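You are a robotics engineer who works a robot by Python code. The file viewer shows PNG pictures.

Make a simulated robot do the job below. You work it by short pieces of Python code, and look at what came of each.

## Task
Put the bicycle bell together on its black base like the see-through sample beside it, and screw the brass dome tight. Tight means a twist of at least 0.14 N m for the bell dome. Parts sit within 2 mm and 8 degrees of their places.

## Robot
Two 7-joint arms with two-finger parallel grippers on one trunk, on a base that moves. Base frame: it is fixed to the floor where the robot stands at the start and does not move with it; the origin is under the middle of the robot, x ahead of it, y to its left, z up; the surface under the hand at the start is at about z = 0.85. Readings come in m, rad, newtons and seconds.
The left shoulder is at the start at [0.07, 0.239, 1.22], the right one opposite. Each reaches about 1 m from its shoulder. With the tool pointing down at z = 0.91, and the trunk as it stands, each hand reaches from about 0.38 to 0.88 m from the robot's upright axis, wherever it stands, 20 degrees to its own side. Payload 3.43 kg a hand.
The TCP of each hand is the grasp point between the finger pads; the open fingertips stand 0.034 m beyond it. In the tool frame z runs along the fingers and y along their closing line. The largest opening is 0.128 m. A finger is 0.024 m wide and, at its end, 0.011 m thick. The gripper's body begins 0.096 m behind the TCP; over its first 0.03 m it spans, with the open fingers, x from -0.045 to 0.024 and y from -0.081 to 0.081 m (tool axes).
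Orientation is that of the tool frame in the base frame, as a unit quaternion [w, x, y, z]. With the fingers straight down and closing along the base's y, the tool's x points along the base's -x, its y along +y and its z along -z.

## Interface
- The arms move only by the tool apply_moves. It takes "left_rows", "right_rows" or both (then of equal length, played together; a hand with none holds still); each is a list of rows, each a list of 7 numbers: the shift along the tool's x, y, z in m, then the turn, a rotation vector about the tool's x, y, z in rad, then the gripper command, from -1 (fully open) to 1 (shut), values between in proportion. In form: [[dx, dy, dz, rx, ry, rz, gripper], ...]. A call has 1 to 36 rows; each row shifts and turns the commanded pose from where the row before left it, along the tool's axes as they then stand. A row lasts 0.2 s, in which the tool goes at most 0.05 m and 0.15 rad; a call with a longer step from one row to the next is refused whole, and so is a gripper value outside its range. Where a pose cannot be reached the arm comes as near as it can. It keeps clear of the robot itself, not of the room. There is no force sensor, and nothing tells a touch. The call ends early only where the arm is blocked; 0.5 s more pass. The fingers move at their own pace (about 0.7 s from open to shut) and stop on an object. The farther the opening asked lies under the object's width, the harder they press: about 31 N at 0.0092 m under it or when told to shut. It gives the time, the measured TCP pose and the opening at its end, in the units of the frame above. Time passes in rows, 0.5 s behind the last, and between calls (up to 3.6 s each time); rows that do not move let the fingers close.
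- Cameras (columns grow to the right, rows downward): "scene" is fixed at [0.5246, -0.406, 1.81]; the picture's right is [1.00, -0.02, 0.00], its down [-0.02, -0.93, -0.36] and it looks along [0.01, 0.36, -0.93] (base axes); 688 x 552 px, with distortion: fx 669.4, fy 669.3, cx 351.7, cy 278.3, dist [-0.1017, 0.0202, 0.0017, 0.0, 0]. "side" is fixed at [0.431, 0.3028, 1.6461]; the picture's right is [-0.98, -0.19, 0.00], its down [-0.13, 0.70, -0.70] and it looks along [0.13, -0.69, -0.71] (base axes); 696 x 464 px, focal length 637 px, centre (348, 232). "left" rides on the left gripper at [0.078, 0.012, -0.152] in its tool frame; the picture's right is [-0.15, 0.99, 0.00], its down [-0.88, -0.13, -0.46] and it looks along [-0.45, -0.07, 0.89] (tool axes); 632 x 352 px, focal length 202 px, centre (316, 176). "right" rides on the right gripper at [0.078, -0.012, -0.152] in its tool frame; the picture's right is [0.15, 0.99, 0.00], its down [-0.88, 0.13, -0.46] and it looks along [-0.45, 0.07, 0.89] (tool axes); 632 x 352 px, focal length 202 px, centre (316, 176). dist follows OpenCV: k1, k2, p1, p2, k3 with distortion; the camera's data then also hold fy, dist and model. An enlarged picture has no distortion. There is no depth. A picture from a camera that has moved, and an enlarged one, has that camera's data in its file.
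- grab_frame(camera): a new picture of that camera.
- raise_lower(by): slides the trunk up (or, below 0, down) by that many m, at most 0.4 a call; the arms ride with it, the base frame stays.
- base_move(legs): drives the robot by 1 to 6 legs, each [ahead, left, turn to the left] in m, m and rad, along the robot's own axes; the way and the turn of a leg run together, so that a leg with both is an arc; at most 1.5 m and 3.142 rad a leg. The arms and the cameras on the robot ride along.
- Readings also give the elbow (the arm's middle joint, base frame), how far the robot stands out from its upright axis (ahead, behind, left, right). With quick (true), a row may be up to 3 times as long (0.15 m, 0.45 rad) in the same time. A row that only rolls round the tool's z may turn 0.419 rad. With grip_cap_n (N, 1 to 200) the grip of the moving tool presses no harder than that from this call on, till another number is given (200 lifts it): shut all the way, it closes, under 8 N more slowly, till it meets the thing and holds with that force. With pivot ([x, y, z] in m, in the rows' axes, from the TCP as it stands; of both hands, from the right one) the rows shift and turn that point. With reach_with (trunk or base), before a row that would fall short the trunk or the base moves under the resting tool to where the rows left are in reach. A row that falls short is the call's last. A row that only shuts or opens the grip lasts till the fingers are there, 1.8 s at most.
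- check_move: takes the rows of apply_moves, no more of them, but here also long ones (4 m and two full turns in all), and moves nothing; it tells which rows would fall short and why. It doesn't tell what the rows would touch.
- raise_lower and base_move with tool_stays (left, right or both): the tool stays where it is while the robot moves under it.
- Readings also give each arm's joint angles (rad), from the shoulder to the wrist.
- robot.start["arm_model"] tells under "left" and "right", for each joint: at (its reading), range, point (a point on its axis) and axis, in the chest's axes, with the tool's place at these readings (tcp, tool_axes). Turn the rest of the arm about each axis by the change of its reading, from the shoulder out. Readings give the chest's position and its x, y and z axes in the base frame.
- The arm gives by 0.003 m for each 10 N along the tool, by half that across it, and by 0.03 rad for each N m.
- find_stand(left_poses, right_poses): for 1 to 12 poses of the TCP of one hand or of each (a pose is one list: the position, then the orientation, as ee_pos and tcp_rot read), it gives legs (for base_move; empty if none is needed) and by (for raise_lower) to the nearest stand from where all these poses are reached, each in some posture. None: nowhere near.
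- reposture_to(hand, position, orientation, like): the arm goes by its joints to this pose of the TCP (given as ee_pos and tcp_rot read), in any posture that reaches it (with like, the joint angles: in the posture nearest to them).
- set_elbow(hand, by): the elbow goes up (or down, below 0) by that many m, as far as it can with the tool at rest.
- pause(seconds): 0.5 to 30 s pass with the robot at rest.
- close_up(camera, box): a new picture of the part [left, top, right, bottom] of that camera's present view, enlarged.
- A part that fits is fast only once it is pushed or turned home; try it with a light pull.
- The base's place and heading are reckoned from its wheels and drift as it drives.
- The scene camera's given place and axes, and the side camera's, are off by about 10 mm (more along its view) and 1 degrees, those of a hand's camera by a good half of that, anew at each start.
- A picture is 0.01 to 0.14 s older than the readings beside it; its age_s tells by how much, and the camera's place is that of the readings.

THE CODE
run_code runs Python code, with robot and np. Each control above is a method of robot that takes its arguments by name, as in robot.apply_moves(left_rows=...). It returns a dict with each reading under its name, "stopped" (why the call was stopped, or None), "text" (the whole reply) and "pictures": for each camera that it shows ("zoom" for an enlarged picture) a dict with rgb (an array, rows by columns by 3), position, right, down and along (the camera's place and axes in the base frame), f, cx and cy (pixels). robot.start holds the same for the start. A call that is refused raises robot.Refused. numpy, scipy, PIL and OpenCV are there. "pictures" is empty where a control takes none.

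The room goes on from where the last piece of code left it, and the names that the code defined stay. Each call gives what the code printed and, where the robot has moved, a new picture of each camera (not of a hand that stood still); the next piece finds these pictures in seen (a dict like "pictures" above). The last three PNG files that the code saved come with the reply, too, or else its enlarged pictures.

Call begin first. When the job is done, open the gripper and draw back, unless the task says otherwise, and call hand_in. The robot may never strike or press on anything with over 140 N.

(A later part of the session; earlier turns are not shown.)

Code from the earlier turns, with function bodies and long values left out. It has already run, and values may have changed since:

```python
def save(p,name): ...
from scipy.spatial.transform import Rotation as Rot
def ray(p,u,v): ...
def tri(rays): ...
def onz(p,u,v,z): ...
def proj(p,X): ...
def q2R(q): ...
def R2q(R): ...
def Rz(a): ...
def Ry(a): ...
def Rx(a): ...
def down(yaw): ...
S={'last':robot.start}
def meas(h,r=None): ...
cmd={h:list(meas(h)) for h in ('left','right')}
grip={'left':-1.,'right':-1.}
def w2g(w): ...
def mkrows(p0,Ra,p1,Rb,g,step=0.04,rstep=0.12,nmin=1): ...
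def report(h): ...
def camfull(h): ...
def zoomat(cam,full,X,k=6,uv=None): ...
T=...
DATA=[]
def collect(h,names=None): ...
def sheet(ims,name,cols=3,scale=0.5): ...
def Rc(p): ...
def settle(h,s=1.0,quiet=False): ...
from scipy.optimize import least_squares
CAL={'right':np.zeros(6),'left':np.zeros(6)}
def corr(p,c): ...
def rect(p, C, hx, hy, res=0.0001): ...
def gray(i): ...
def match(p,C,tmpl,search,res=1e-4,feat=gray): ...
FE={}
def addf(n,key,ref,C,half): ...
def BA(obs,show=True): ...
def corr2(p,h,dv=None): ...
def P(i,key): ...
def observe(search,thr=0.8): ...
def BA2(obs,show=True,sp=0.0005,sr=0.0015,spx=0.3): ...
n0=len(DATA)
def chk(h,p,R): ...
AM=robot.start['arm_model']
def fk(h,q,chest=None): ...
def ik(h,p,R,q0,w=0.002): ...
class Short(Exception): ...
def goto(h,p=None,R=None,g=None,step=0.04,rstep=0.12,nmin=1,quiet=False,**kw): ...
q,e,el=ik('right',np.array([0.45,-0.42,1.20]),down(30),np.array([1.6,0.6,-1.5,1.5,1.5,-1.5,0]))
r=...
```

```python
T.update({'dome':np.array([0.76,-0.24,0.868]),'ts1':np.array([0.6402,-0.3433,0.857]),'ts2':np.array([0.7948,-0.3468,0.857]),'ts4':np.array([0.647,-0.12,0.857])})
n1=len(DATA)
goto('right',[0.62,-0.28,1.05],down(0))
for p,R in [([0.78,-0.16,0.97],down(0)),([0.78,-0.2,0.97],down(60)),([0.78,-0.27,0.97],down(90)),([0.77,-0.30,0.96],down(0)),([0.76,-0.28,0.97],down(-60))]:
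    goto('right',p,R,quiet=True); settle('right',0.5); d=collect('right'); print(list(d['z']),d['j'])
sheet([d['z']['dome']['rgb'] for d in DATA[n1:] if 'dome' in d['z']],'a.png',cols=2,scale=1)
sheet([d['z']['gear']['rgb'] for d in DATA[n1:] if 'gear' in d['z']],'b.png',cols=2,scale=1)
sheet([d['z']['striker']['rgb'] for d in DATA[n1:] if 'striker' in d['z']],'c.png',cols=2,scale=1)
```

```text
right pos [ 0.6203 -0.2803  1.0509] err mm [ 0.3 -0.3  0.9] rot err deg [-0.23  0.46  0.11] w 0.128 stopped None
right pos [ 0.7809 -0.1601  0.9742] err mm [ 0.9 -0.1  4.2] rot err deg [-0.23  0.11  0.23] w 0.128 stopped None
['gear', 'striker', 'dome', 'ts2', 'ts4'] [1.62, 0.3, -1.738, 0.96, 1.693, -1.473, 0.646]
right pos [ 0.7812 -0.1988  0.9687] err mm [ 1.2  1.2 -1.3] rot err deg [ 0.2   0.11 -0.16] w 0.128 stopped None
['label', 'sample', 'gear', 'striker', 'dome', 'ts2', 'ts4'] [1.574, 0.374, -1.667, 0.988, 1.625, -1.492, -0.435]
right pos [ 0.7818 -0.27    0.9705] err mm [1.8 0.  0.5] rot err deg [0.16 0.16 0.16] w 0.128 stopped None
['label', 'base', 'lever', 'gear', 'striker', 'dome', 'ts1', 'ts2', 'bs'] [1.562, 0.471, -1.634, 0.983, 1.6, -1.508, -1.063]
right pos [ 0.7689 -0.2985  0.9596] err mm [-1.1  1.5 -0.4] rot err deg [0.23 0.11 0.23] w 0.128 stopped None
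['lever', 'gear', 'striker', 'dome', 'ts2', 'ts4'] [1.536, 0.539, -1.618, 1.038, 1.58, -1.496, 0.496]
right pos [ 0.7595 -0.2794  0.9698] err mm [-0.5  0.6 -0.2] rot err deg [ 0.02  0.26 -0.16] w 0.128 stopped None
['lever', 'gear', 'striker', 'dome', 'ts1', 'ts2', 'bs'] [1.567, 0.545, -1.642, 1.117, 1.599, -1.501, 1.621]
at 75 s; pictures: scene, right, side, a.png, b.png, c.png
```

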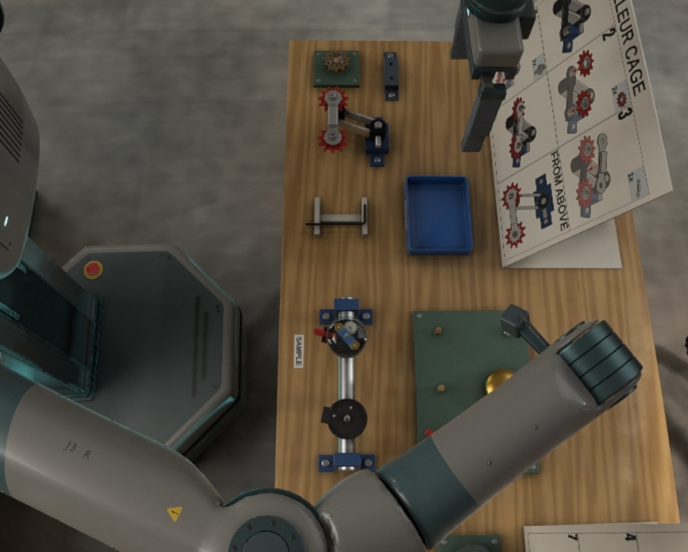

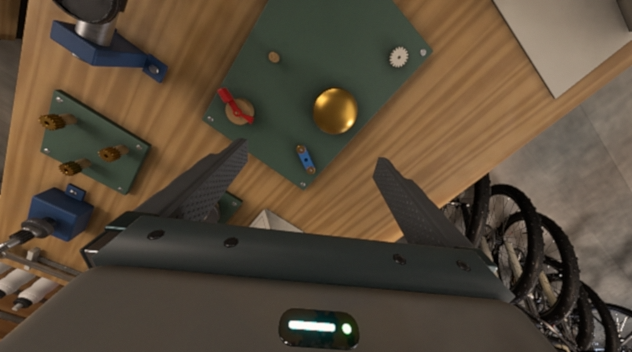

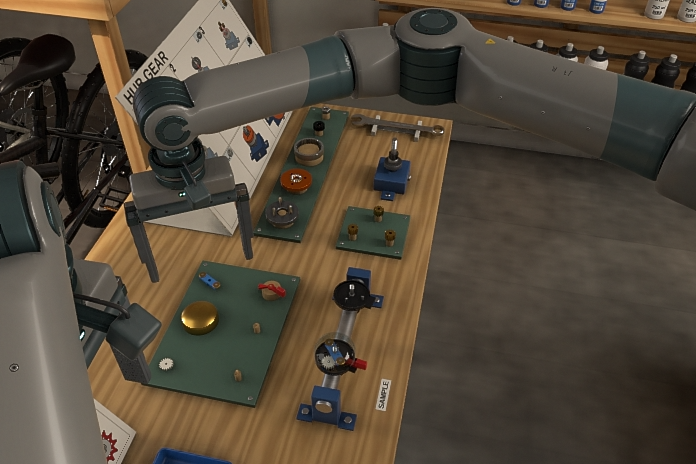

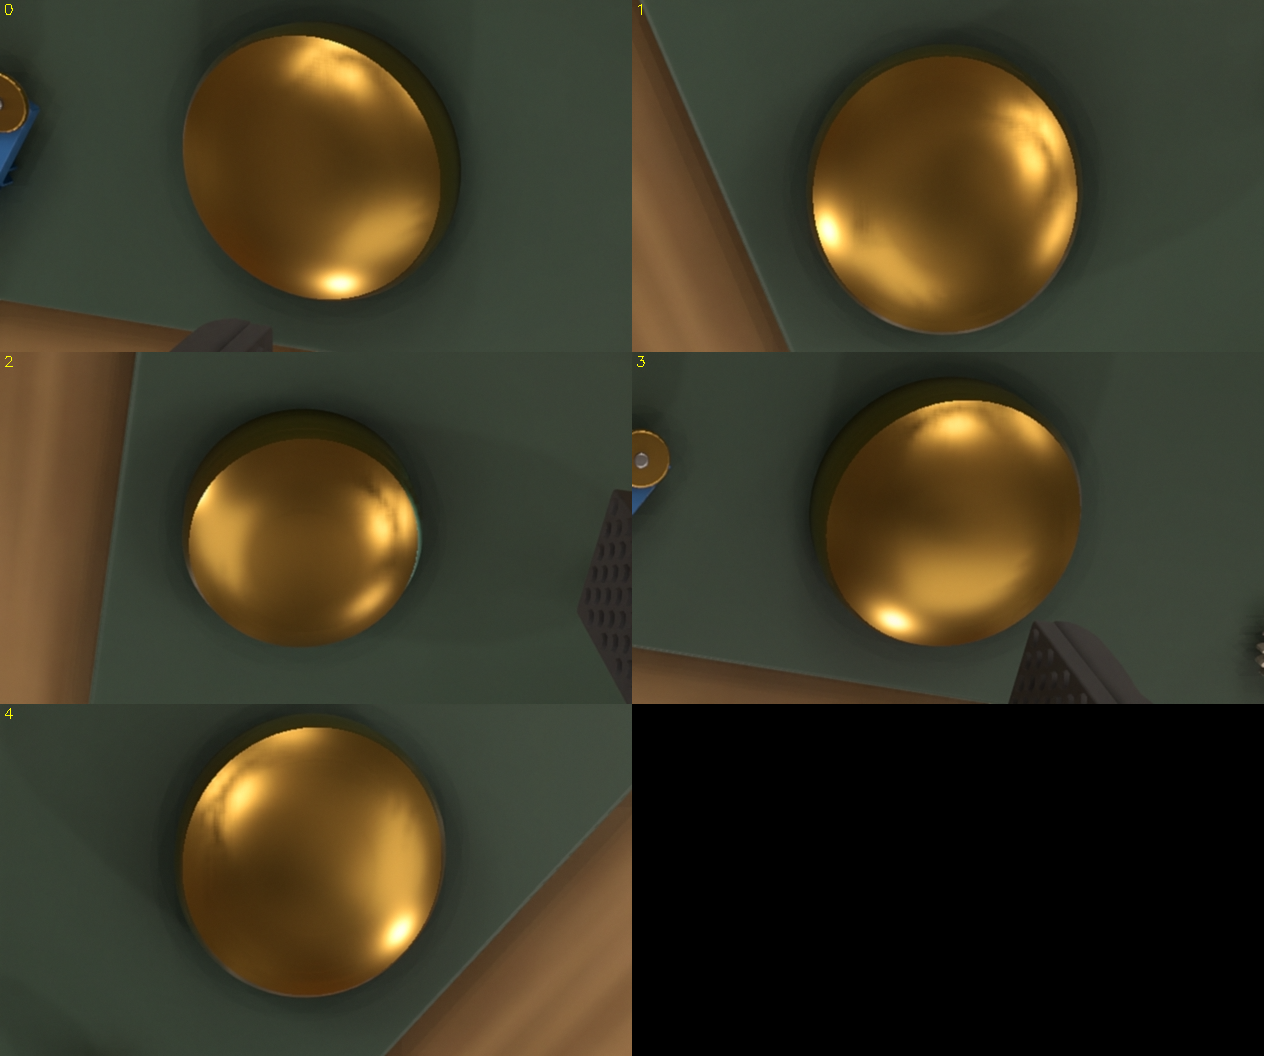

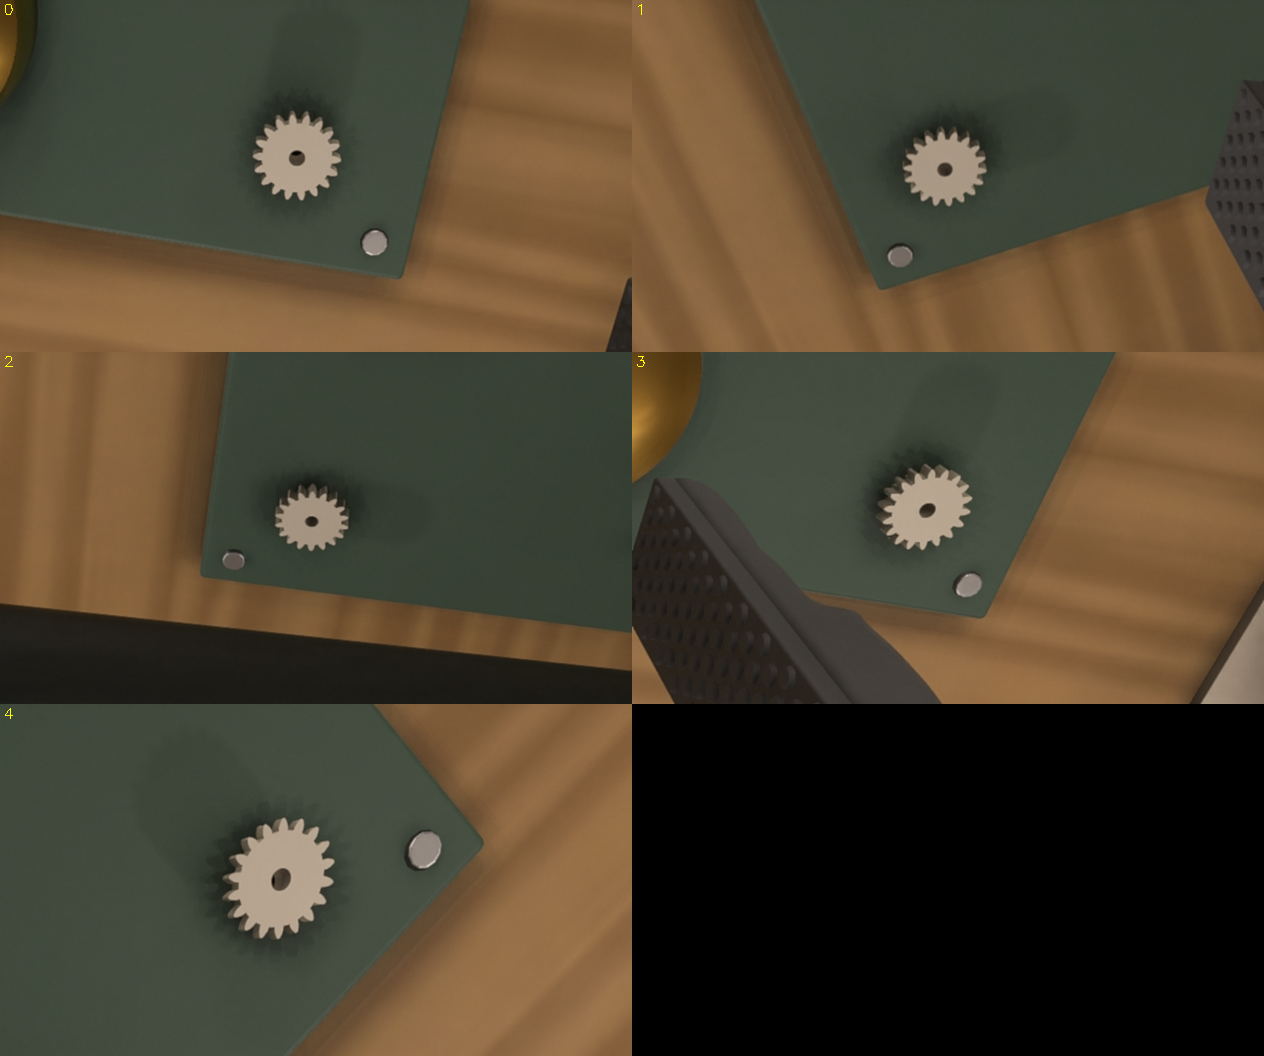

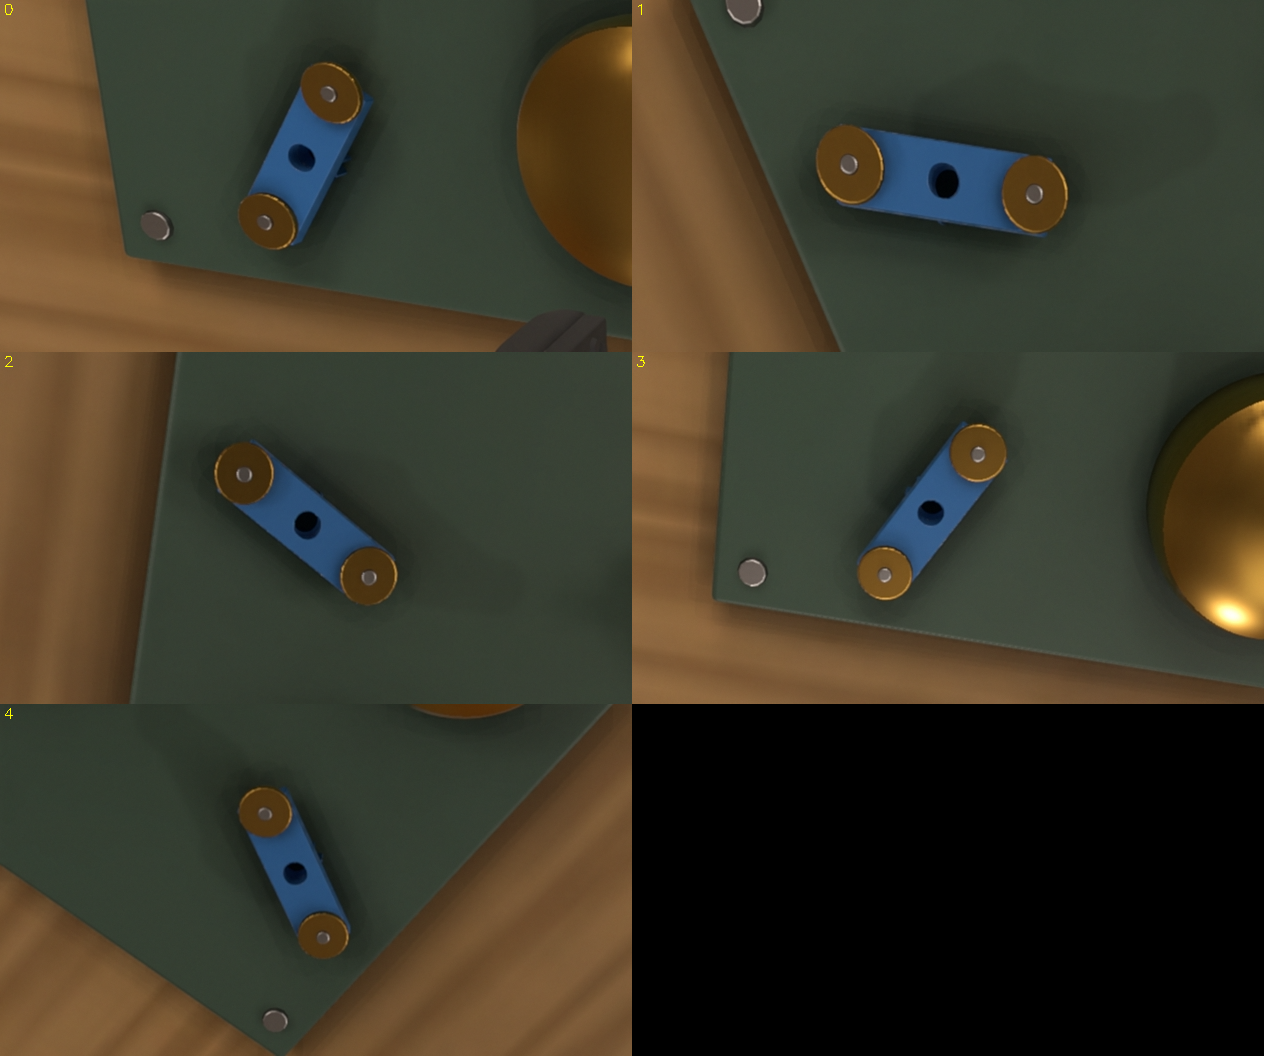

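```python
n2=len(DATA)
T['bs2']=np.array([0.535,-0.135,0.856]); T['bs']=np.array([0.532,-0.332,0.856])
goto('right',[0.65,-0.28,1.02],down(-30))
for p,R in [([0.60,-0.27,0.995],down(0)),([0.53,-0.275,0.995],down(0)),([0.533,-0.21,0.995],down(90)),([0.533,-0.27,0.995],down(90)),([0.533,-0.11,0.995],down(90)),([0.50,-0.27,0.995],down(170))]:
    goto('right',p,R,quiet=True); settle('right',0.5); d=collect('right'); print(list(d['z']),d['j'])
sheet([d['z']['base']['rgb'] for d in DATA[n2:] if 'base' in d['z']],'a.png',cols=2,scale=1)
sheet([d['z']['sample']['rgb'] for d in DATA[n2:] if 'sample' in d['z']],'b.png',cols=2,scale=1)
```

```text
right pos [ 0.649  -0.2805  1.0208] err mm [-1.  -0.5  0.8] rot err deg [ 0.    0.   -0.02] w 0.128 stopped None
right pos [ 0.5984 -0.2711  0.9957] err mm [-1.6 -1.1  0.7] rot err deg [0. 0. 0.] w 0.128 stopped None
['label', 'base', 'sample', 'lever', 'ts1', 'ts4', 'bs', 'bs2'] [1.578, 0.833, -1.585, 1.827, 1.569, -1.559, 0.997]
right pos [ 0.5306 -0.276   0.9982] err mm [ 0.6 -1.   3.2] rot err deg [0. 0. 0.] w 0.128 stopped None
['label', 'base', 'sample', 'lever', 'ts1', 'ts4', 'bs', 'bs2'] [1.569, 0.935, -1.569, 2.059, 1.566, -1.571, 1.126]
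right pos [ 0.5317 -0.2107  0.9956] err mm [-1.3 -0.7  0.6] rot err deg [ 0.16  0.16 -0.16] w 0.128 stopped None
['label', 'base', 'sample', 'lever', 'gear', 'striker', 'dome', 'ts4', 'bs', 'bs2'] [1.562, 0.792, -1.567, 2.056, 1.564, -1.569, -0.305]
right pos [ 0.5326 -0.2719  0.9969] err mm [-0.4 -1.9  1.9] rot err deg [ 0.16  0.16 -0.08] w 0.128 stopped None
['label', 'base', 'sample', 'lever', 'gear', 'striker', 'dome', 'ts1', 'ts2', 'ts4', 'bs', 'bs2'] [1.555, 0.923, -1.555, 2.053, 1.562, -1.574, -0.438]
right pos [ 0.5337 -0.1085  0.9963] err mm [0.7 1.5 1.3] rot err deg [0.24 0.08 0.  ] w 0.128 stopped None
['label', 'sample', 'gear', 'ts4', 'bs2'] [1.536, 0.557, -1.534, 1.993, 1.548, -1.597, -0.133]
right pos [ 0.5015 -0.2694  0.9979] err mm [1.5 0.6 2.9] rot err deg [ 0.12  0.1  -0.1 ] w 0.128 stopped None
['label', 'base', 'sample', 'ts1', 'ts4', 'bs', 'bs2'] [1.515, 0.956, -1.503, 2.157, 1.555, -1.606, -1.765]
at 92 s; pictures: scene, right, side, a.png, b.png
```

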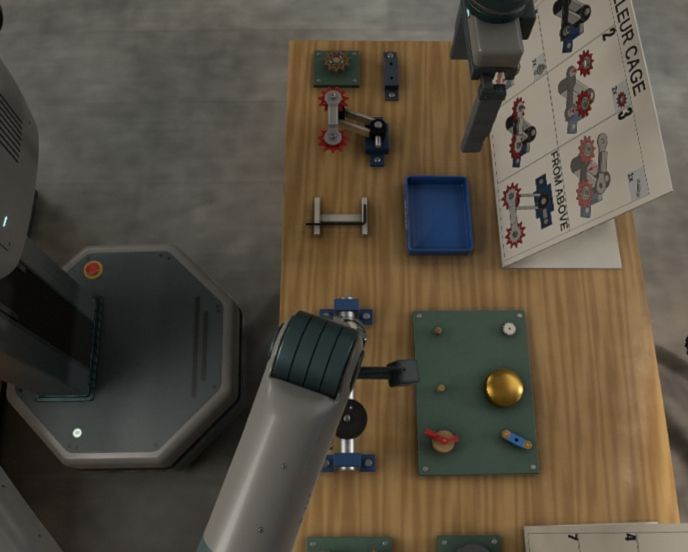

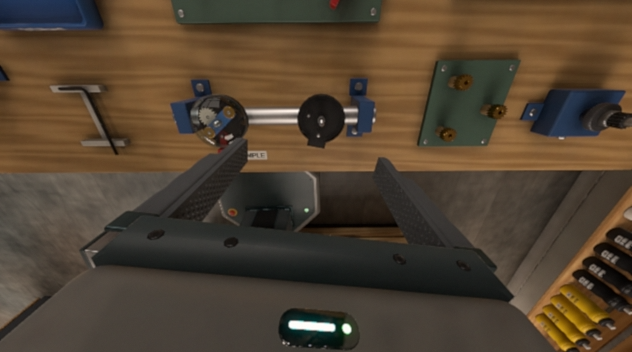

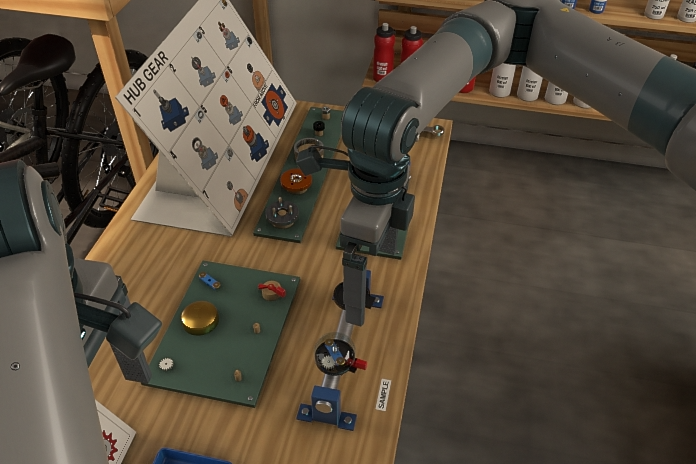

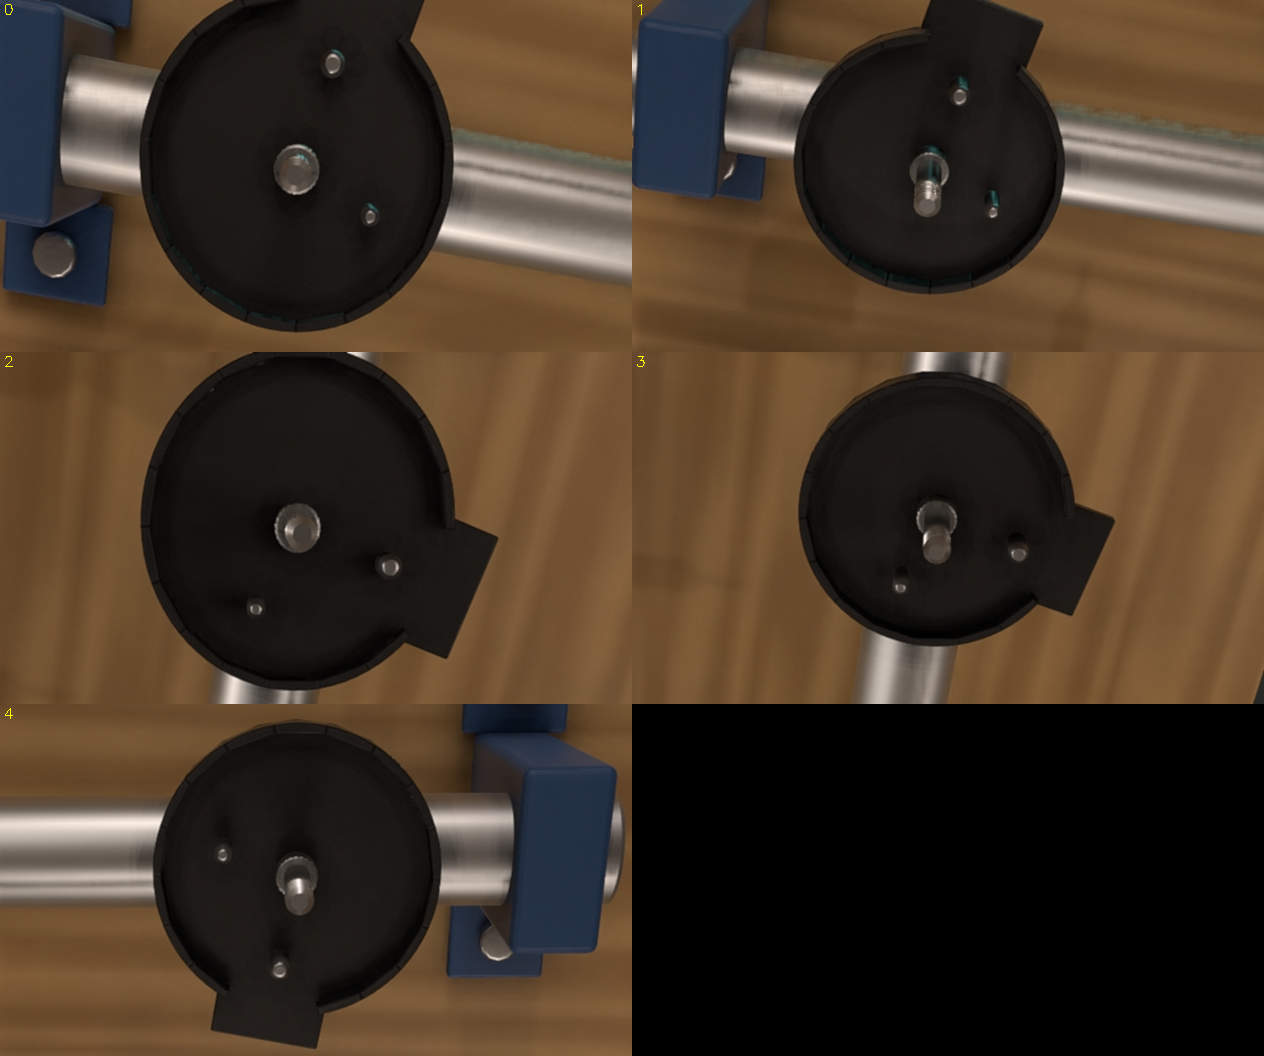

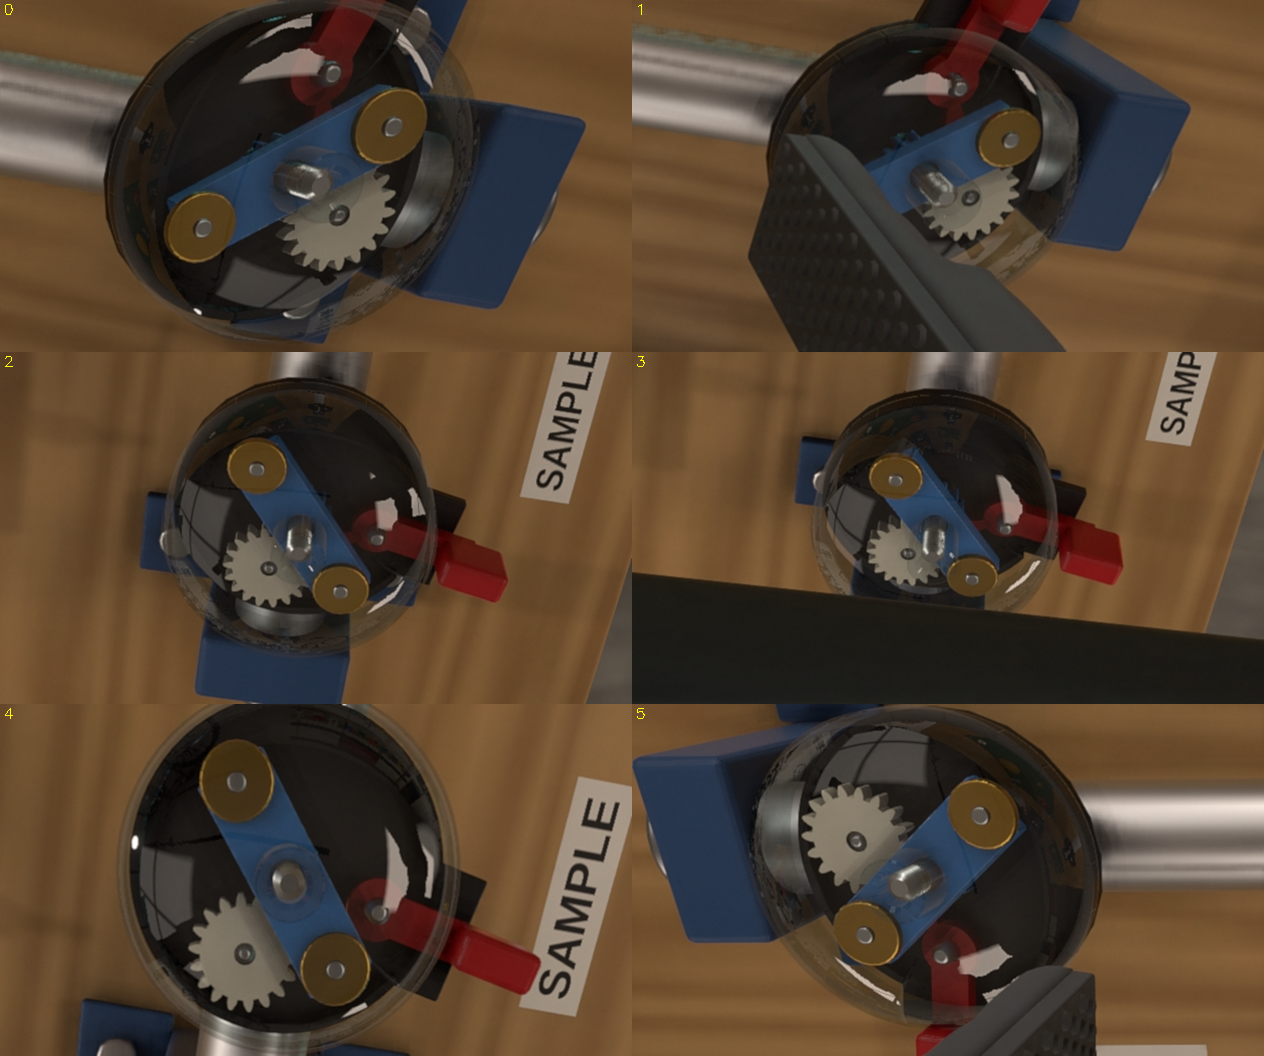

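```python
def bestkey(i,X,m=45):
    best=None
    for k in DATA[i]['z']:
        p=P(i,k); H,W=p['rgb'].shape[:2]; u,v=proj(p,X); mg=min(u,W-u,v,H-v)
        if mg>m and (best is None or mg>best[0]): best=(mg,k)
    return best[1] if best else None
def addf(n,key,ref,uv,z,half,thr=0.8):
    FE[n]={'key':key,'X':onz(P(ref,key),*uv,z),'ref':ref,'uv':np.array(uv,float),'half':half,'thr':thr}
def tmpl(n):
    f=FE[n]; pr=P(f['ref'],f['key']); return rect(pr,onz(pr,*f['uv'],f['X'][2]),f['half'],f['half'])
def observe(search,thr=0.8):
    obs=[]
    for n,f in FE.items():
        t=tmpl(n)
        for i,d in enumerate(DATA):
            k=bestkey(i,f['X'],25)
            if k is None: continue
            uv,s,X=match(P(i,k),f['X'],t,search)
            if s>f.get('thr',thr) and np.abs(X-f['X']).max()<search*0.95: obs.append((n,i,uv,s,k))
    return obs
from scipy.sparse import lil_matrix
def BA2(obs,show=True,sp=0.0005,sr=0.001,spx=0.3):
    names=list(FE); N=len(DATA); nf=len(names)
    base=[DATA[o[1]]['z'][o[4]] for o in obs]
    Rn=np.array([Rc(b) for b in base]); pn=np.array([b['position'] for b in base]); K=np.array([[b['f'],b['cx'],b['cy']] for b in base])
    fi=np.array([names.index(o[0]) for o in obs]); vi=np.array([o[1] for o in obs]); hi=np.array([0 if DATA[o[1]]['h']=='right' else 1 for o in obs]); UV=np.array([o[2] for o in obs])
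    X0=np.array([FE[n]['X'] for n in names])
    def res(x):
        cs=x[:12].reshape(2,6); X=x[12:12+3*nf].reshape(-1,3); dv=x[12+3*nf:].reshape(-1,6)
        Rm=Rot.from_rotvec(cs[:,3:]).as_matrix()[hi]; Rw=Rot.from_rotvec(dv[:,3:]).as_matrix()[vi]
        pos=pn+np.einsum('nij,nj->ni',Rn,cs[hi,:3])+dv[vi,:3]; R=Rw@Rn@Rm
        c=np.einsum('nji,nj->ni',R,X[fi]-pos); uv=K[:,1:]+K[:,:1]*c[:,:2]/c[:,2:]
        e=((uv-UV)/spx).ravel(); e=np.sign(e)*np.sqrt(4*np.log1p(e*e/4))
        return np.r_[e,(cs[:,:3]/0.005).ravel(),(cs[:,3:]/0.01).ravel(),(dv[:,:3]/sp).ravel(),(dv[:,3:]/sr).ravel(),((X-X0)/0.05).ravel()]
    x0=np.r_[CAL['right'],CAL['left'],X0.ravel(),np.concatenate([d.get('dv',np.zeros(6)) for d in DATA])]
    s=least_squares(res,x0,x_scale=1e-3,max_nfev=60)
    CAL['right']=s.x[:6].copy();CAL['left']=s.x[6:12].copy()
    for k,n in enumerate(names): FE[n]['X']=s.x[12+3*k:15+3*k].copy()
    for i,d in enumerate(DATA): d['dv']=s.x[12+3*nf+6*i:18+3*nf+6*i].copy()
    e=np.array([proj(P(o[1],o[4]),FE[o[0]]['X'])-o[2] for o in obs])
    if show:
        sd=np.sqrt(np.diag(np.linalg.pinv(s.jac.T@s.jac)))
        print('CAL',CAL['right'][:3]*1000,np.degrees(CAL['right'][3:]),CAL['left'][:3]*1000,np.degrees(CAL['left'][3:]),'med',np.median(np.abs(e)),'sd',sd[:3]*1000,np.degrees(sd[3:6]))
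        for k,n in enumerate(names): print(n,np.round(FE[n]['X']*1000,2),(fi==k).sum(),'med err',np.round(np.median(np.linalg.norm(e[fi==k],axis=1)),2),'max',np.round(np.linalg.norm(e[fi==k],axis=1).max(),1))
        for i in range(len(DATA)): print(i,np.round(DATA[i]['dv'][:3]*1000,2),np.round(np.degrees(DATA[i]['dv'][3:]),2),(vi==i).sum())
    return e
print(n0,n1,n2,len(DATA))
addf('PL','base',n2+2,(390.5,215),0.9255,0.002); addf('PG','base',n2+2,(256,256.5),0.9255,0.0018); addf('PC','base',n2+2,(300,178),0.941,0.003)
addf('TB1','base',n2+2,(497.5,186),0.919,0.003); addf('TB2','base',n2+2,(446.5,306),0.919,0.003)
addf('SG','sample',n2+4,(244,250),0.926,0.003); addf('SL','sample',n2+4,(378,208),0.9255,0.002)
addf('TS1','lever',n0+4,(471,266),0.857,0.004); addf('TS2','striker',n1+3,(120,220),0.857,0.004); addf('TS3','gear',n1,(375,242),0.857,0.004)
addf('BS1','base',n2,(54,255),0.858,0.0055)
obs=observe(0.003); e=BA2(obs,False); obs=observe(0.002); e=BA2(obs)
sheet([tmpl(n) for n in FE],'a.png',cols=7,scale=1)
sheet([DATA[i]['z'][k]['rgb'] for i,k in [(n2+2,'ts4'),(n2,'ts4'),(n2+1,'bs'),(n2,'bs'),(n2+4,'bs2'),(n2,'bs2')]],'b.png',cols=2,scale=1)
```

```text
13 18 23 29
CAL [ 2.8541  1.9153 -2.2385] [0.0872 0.0771 0.2898] [ 0.  0. -0.] [-0.  0.  0.] med 0.07512174507266423 sd [0.122  0.3453 0.6552] [0.0171 0.027  0.0462]
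L1 [ 465.85 -152.59  849.53] 18 med err 0.07 max 0.2
L2 [ 465.72 -182.95  849.54] 22 med err 0.1 max 0.3
W1 [ 525.37 -156.61  933.74] 10 med err 0.09 max 0.3
W2 [ 545.93 -182.53  933.74] 12 med err 0.1 max 0.1
G [ 778.7  -147.6   866.62] 14 med err 0.11 max 0.3
S1 [ 784.9  -318.21  868.28] 10 med err 0.1 max 0.2
S2 [ 756.04 -301.73  868.29] 8 med err 0.12 max 0.2
LV [ 667.21 -308.54  877.43] 13 med err 0.13 max 0.4
PL [ 515.96 -275.82  926.52] 21 med err 0.15 max 0.3
PG [ 537.9  -266.11  927.4 ] 21 med err 0.14 max 0.2
PC [ 532.85 -279.96  940.97] 1 med err 0.0 max 0.0
TB1 [ 497.21 -282.69  918.49] 15 med err 0.43 max 1.0
TB2 [ 501.9  -261.67  918.64] 16 med err 0.23 max 2.0
SG [ 540.98 -156.11  927.5 ] 20 med err 0.13 max 0.3
SL [ 520.89 -164.88  926.95] 10 med err 0.29 max 12.5
TS1 [ 639.91 -343.34  859.32] 14 med err 0.14 max 0.3
TS2 [ 791.4  -347.52  859.49] 11 med err 0.08 max 0.2
TS3 [ 797.36 -125.78  859.51] 15 med err 0.13 max 0.2
BS1 [ 561.03 -332.29  855.57] 11 med err 0.13 max 0.3
0 [-0.29  0.14  0.31] [-0.02  0.   -0.01] 12
1 [0.19 0.15 0.08] [0.01 0.03 0.07] 12
2 [ 0.6  -0.73  0.52] [-0.05 -0.07  0.04] 8
3 [-1.31  0.32  0.2 ] [-0.04 -0.05 -0.  ] 11
4 [0.23 0.43 0.22] [ 0.02 -0.02  0.02] 15
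5 [ 0.77 -0.5  -0.66] [-0.   -0.01  0.03] 6
6 [ 0.05 -0.35  0.61] [ 0.02 -0.01 -0.04] 7
7 [-0.25 -0.52 -0.37] [-0.05 -0.03  0.01] 6
8 [-0.6   0.46 -0.2 ] [-0.    0.05 -0.09] 11
9 [ 0.43  0.68 -0.17] [ 0.03  0.07 -0.01] 15
10 [ 0.15 -0.64 -0.65] [ 0.04  0.01 -0.09] 13
11 [-0.05  0.26 -0.3 ] [0. 0. 0.] 10
12 [-0.11  0.56 -0.01] [-0.06 -0.03  0.06] 8
13 [-0.31 -0.19  0.1 ] [0.02 0.02 0.03] 7
14 [ 0.19 -0.1  -0.18] [-0.01  0.01  0.01] 7
15 [0.87 0.93 1.79] [ 0.04  0.05 -0.04] 11
16 [ 0.25  1.16 -0.82] [ 0.01 -0.02 -0.14] 11
17 [-0.23 -0.08  0.42] [ 0.02  0.01 -0.04] 8
18 [ 0.99  0.13 -0.5 ] [ 0.02 -0.05  0.03] 3
19 [ 0.22 -1.09 -0.55] [-0.02 -0.04 -0.1 ] 5
20 [ 0.04  0.02 -0.02] [ 0.01 -0.01  0.05] 3
21 [ 0.29  0.59 -0.91] [-0.02 -0.    0.04] 4
22 [-0.73  0.8   0.13] [0.01 0.04 0.  ] 5
23 [-0.3  -0.64  0.42] [ 0.01 -0.07  0.14] 10
24 [-0.62 -0.27  0.98] [ 0.04  0.08 -0.08] 9
25 [ 0.09 -0.69  0.31] [-0.05 -0.03  0.01] 16
26 [ 0.18  0.43 -0.54] [ 0.06 -0.07  0.05] 16
27 [-0.35 -0.73  0.24] [-0.02  0.04 -0.03] 6
28 [-0.38 -0.54 -0.45] [-0.04 -0.01  0.03] 7
at 92 s; pictures: a.png, b.png
```

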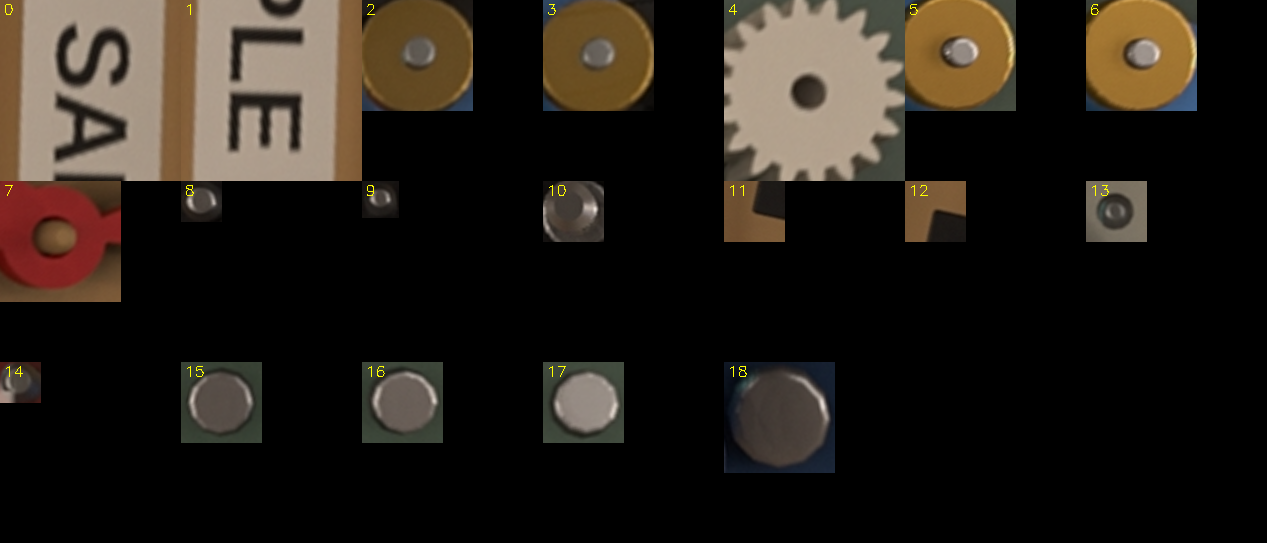

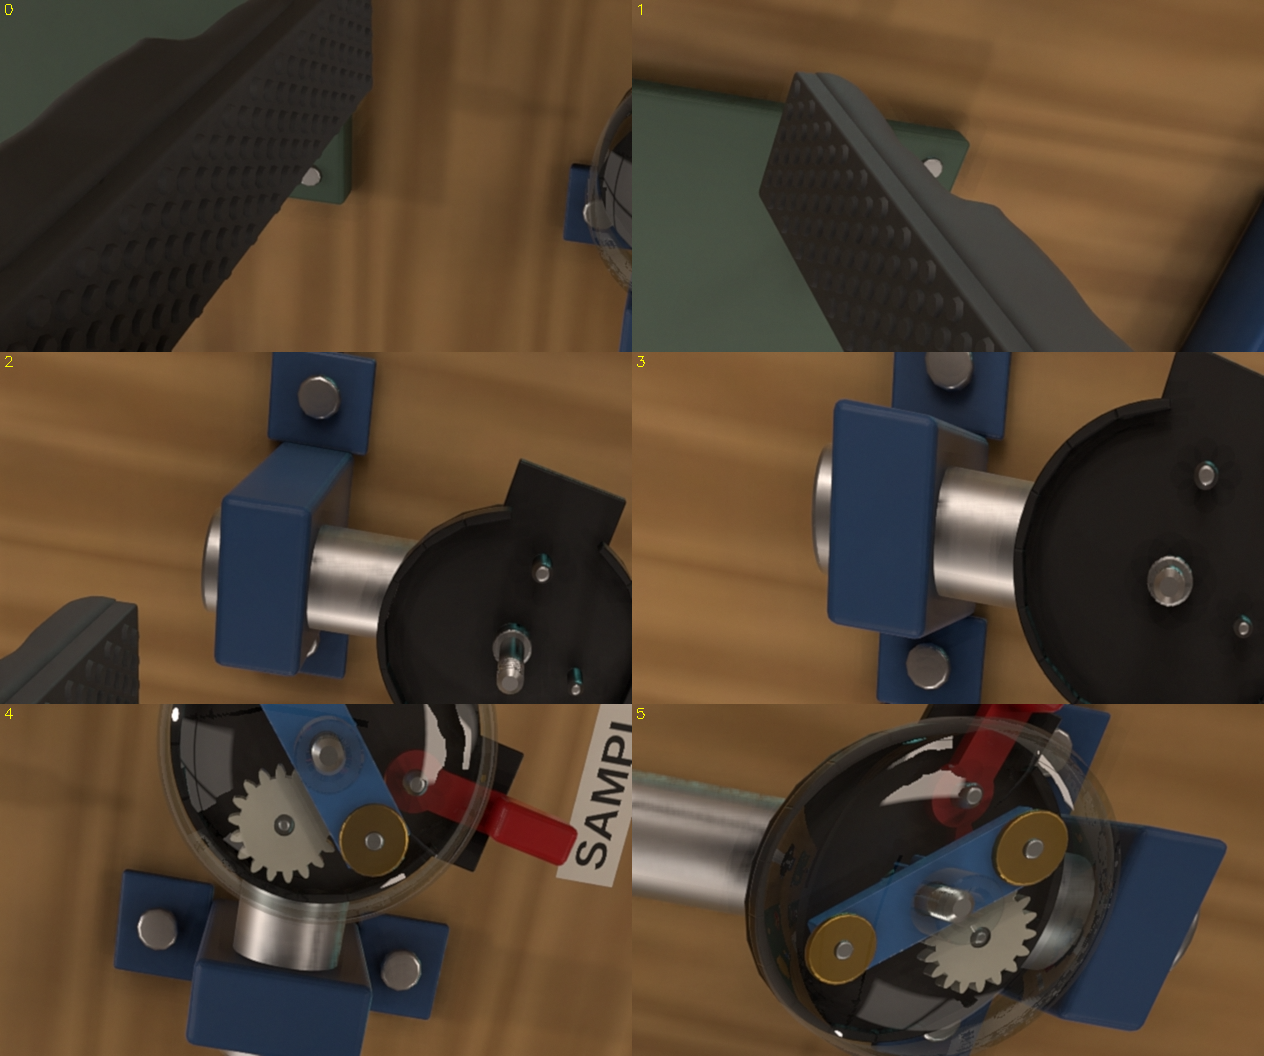

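```python
def horiz(az,pitch,roll=0):
    # tool z heading az (deg), pitched down, tool x up
    z=np.array([np.cos(np.radians(az))*np.cos(np.radians(pitch)),np.sin(np.radians(az))*np.cos(np.radians(pitch)),-np.sin(np.radians(pitch))])
    x=np.array([0,0,1.])-z*z[2]; x/=np.linalg.norm(x); y=np.cross(z,x)
    return np.stack([x,y,z],1)@Rz(roll)
RL=horiz(-85,0)
rng=np.random.default_rng(0)
for p in ([0.35,-0.22,0.90],[0.36,-0.05,1.10]):
    out=set()
    for k in range(12):
        q0=np.array(AM['left']['range']).mean(1)+rng.uniform(-1,1,7)*np.array([1,0.8,2,0.5,2,1.5,2])
        q,e,el=ik('left',np.array(p),RL,q0)
        if e<1e-3: out.add((tuple(np.round(q,1)),tuple(np.round(el,2))))
    print(p); [print([float(a) for a in o[0]],[float(a) for a in o[1]]) for o in sorted(out)]
print(S['last']['left_joint angles'])
chk('left',[0.42,0.12,1.12],down(0));chk('left',[0.36,-0.05,1.10],RL);
```

```text
[0.35, -0.22, 0.9]
[0.2, 0.2, -1.1, 2.0, -1.9, 0.5, -0.8] [0.18, 0.31, 0.83]
[0.7, 0.3, -1.7, 2.0, -0.9, -0.2, -1.6] [0.34, 0.35, 0.92]
[0.36, -0.05, 1.1]
[1.573, 0.278, -1.145, 1.306, 1.452, -1.983, 1.004]
[0.42, 0.12, 1.12] every row is in reach
[0.36, -0.05, 1.1] left hand would fall short: row 16 (row 16: joint 4 at its end (1 is at the shoulder); short by 0.006 m and 0.035 rad; the last pose is in reach with the trunk moved by 0.05 m; with reach_with the robot looks for a place from which the rows are in reach)
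at 92 s; pictures: scene, side
```

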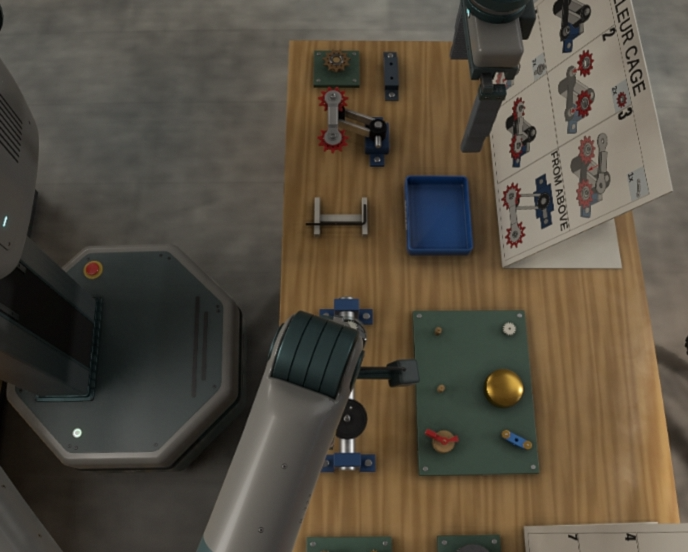

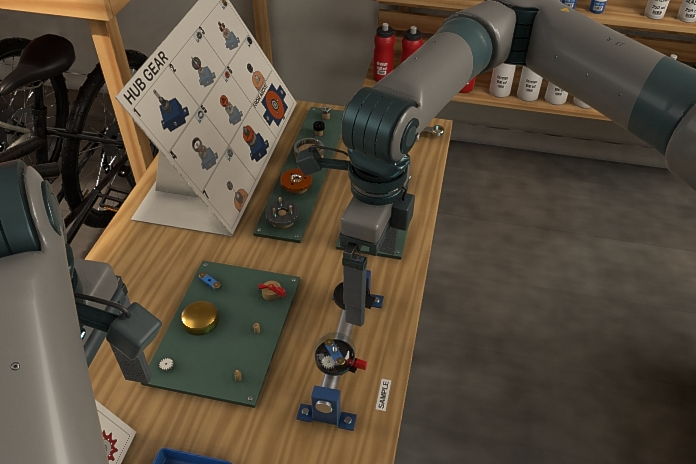

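```python
goto('right',[0.64,-0.31,1.06],down(150))
def chkpath(h,wps):
    rows=[];p,R=cmd[h]
    for p1,R1 in wps:
        rows+=mkrows(p,R,np.array(p1,float),R1,grip[h],0.08,0.25); p,R=np.array(p1,float),R1
    r=robot.check_move(**{h+'_rows':rows}); print(len(rows),r['text']); return r
wps=[([0.45,0.08,1.10],down(0)),([0.38,-0.15,1.02],RL),([0.35,-0.22,0.90],RL)]
chkpath('left',wps)
goto('left',*wps[0],g=1); print(S['last']['left_elbow'],S['last']['left_joint angles'])
```

```text
right pos [ 0.6412 -0.3122  1.0628] err mm [ 1.2 -2.2  2.8] rot err deg [ 0.31  0.27 -0.13] w 0.128 stopped None
15 every row is in reach
left pos [0.4458 0.0794 1.1019] err mm [-4.2 -0.6  1.9] rot err deg [-0.23  0.11  0.  ] w 0.0 stopped None
[0.4559, 0.4163, 1.2955] [1.726, 0.499, -1.405, 2.178, 1.822, -1.682, 1.707]
at 96 s; pictures: scene, right, left, side
```

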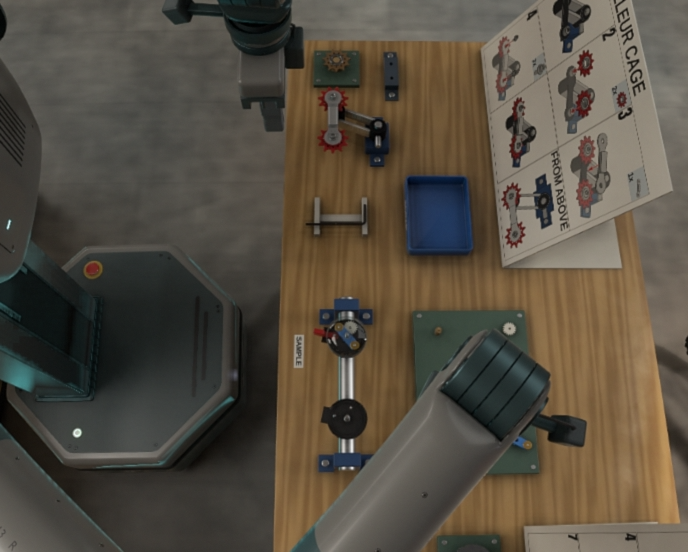

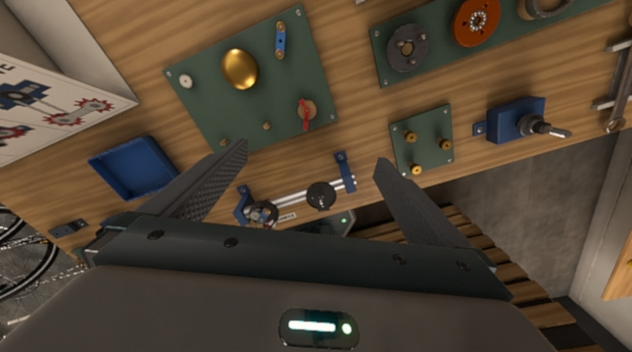

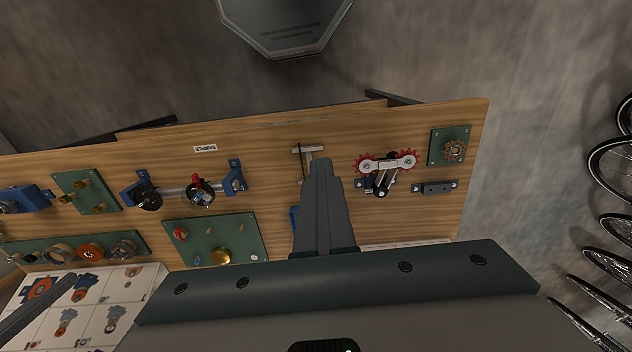

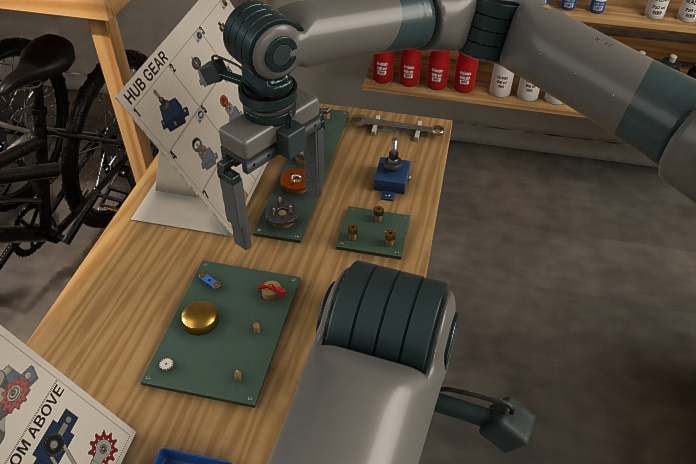

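```python
goto('left',*wps[1]); print(S['last']['left_elbow'],S['last']['left_joint angles'])
goto('left',[0.35,-0.21,0.95],RL); print(S['last']['left_elbow'],S['last']['left_joint angles'])
```

```text
left pos [ 0.3773 -0.1513  1.0223] err mm [-2.7 -1.3  2.3] rot err deg [ 0.11  0.   -0.19] w 0.0 stopped None
[0.2781, 0.3742, 0.8694] [0.494, 0.389, -1.026, 2.311, 0.923, -0.555, 2.986]
left pos [ 0.3488 -0.2123  0.9498] err mm [-1.2 -2.3 -0.2] rot err deg [ 0.16  0.18 -0.02] w 0.0 stopped None
[0.2025, 0.3092, 0.8186] [0.276, 0.229, -1.026, 2.154, 0.942, -0.564, 2.674]
at 102 s; pictures: scene, left, side
```

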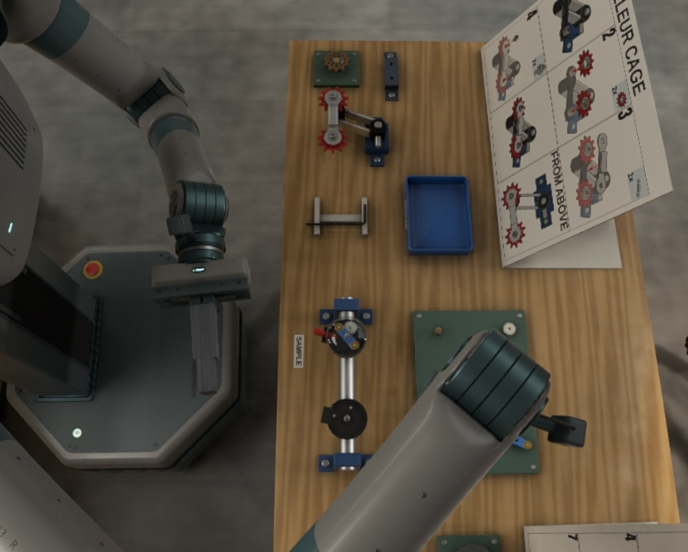

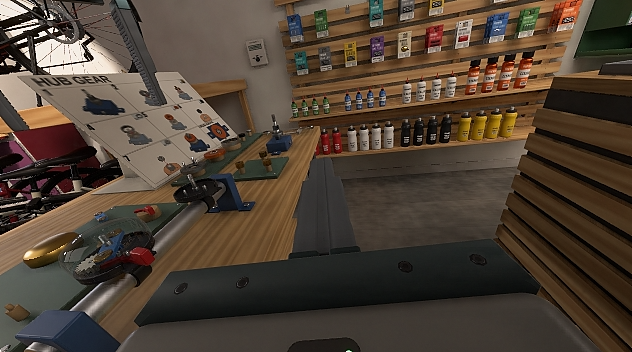

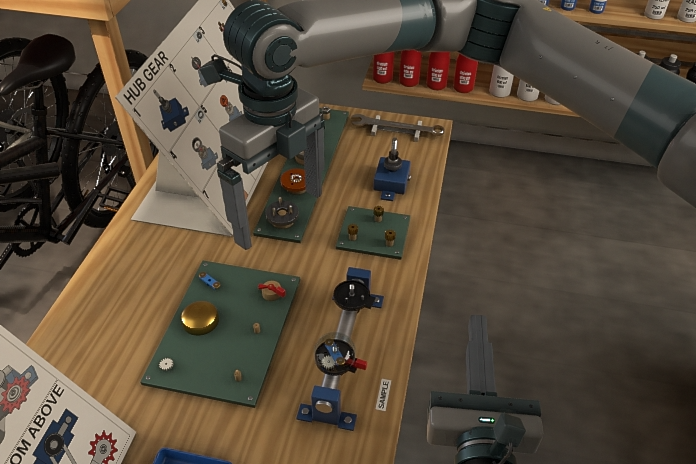

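```python
goto('left',[0.345,-0.21,0.885],RL); settle('left',0.5); print(S['last']['left_elbow'])
def collectL():
    h='left'; full=camfull(h); d={'h':h,'full':full,'tcp':meas(h),'cmd':[c.copy() for c in cmd[h]],'z':{},'j':S['last'][h+'_joint angles']}
    for n in ('base','sample','label','lever','striker','gear','dome','bs'):
        X=T[n]
        if (X-full['position'])@full['along']<0.03: continue
        u,v=proj(full,X)
        if 5<u<627 and 5<v<300: d['z'][n]=zoomat(h,corr(full,CAL['left']),X+np.array([0,0,0.005]))
    return d
dL=collectL(); print(list(dL['z']))
sheet([dL['z'][k]['rgb'] for k in ('base','sample')],'a.png',cols=1,scale=2)
sheet([dL['z'][k]['rgb'] for k in dL['z'] if k not in ('base','sample')],'b.png',cols=2,scale=1)
```

```text
left pos [ 0.3435 -0.2124  0.8855] err mm [-1.5 -2.4  0.5] rot err deg [0.05 0.06 0.1 ] w 0.0 stopped None
left pos [ 0.3436 -0.2122  0.8853] err mm [-1.4 -2.2  0.3] rot err deg [ 0.11  0.12 -0.07] w 0.0 stopped None
[0.2046, 0.3358, 0.823]
['base', 'sample', 'label', 'lever', 'striker', 'bs']
at 104 s; pictures: scene, left, side, a.png, b.png
```

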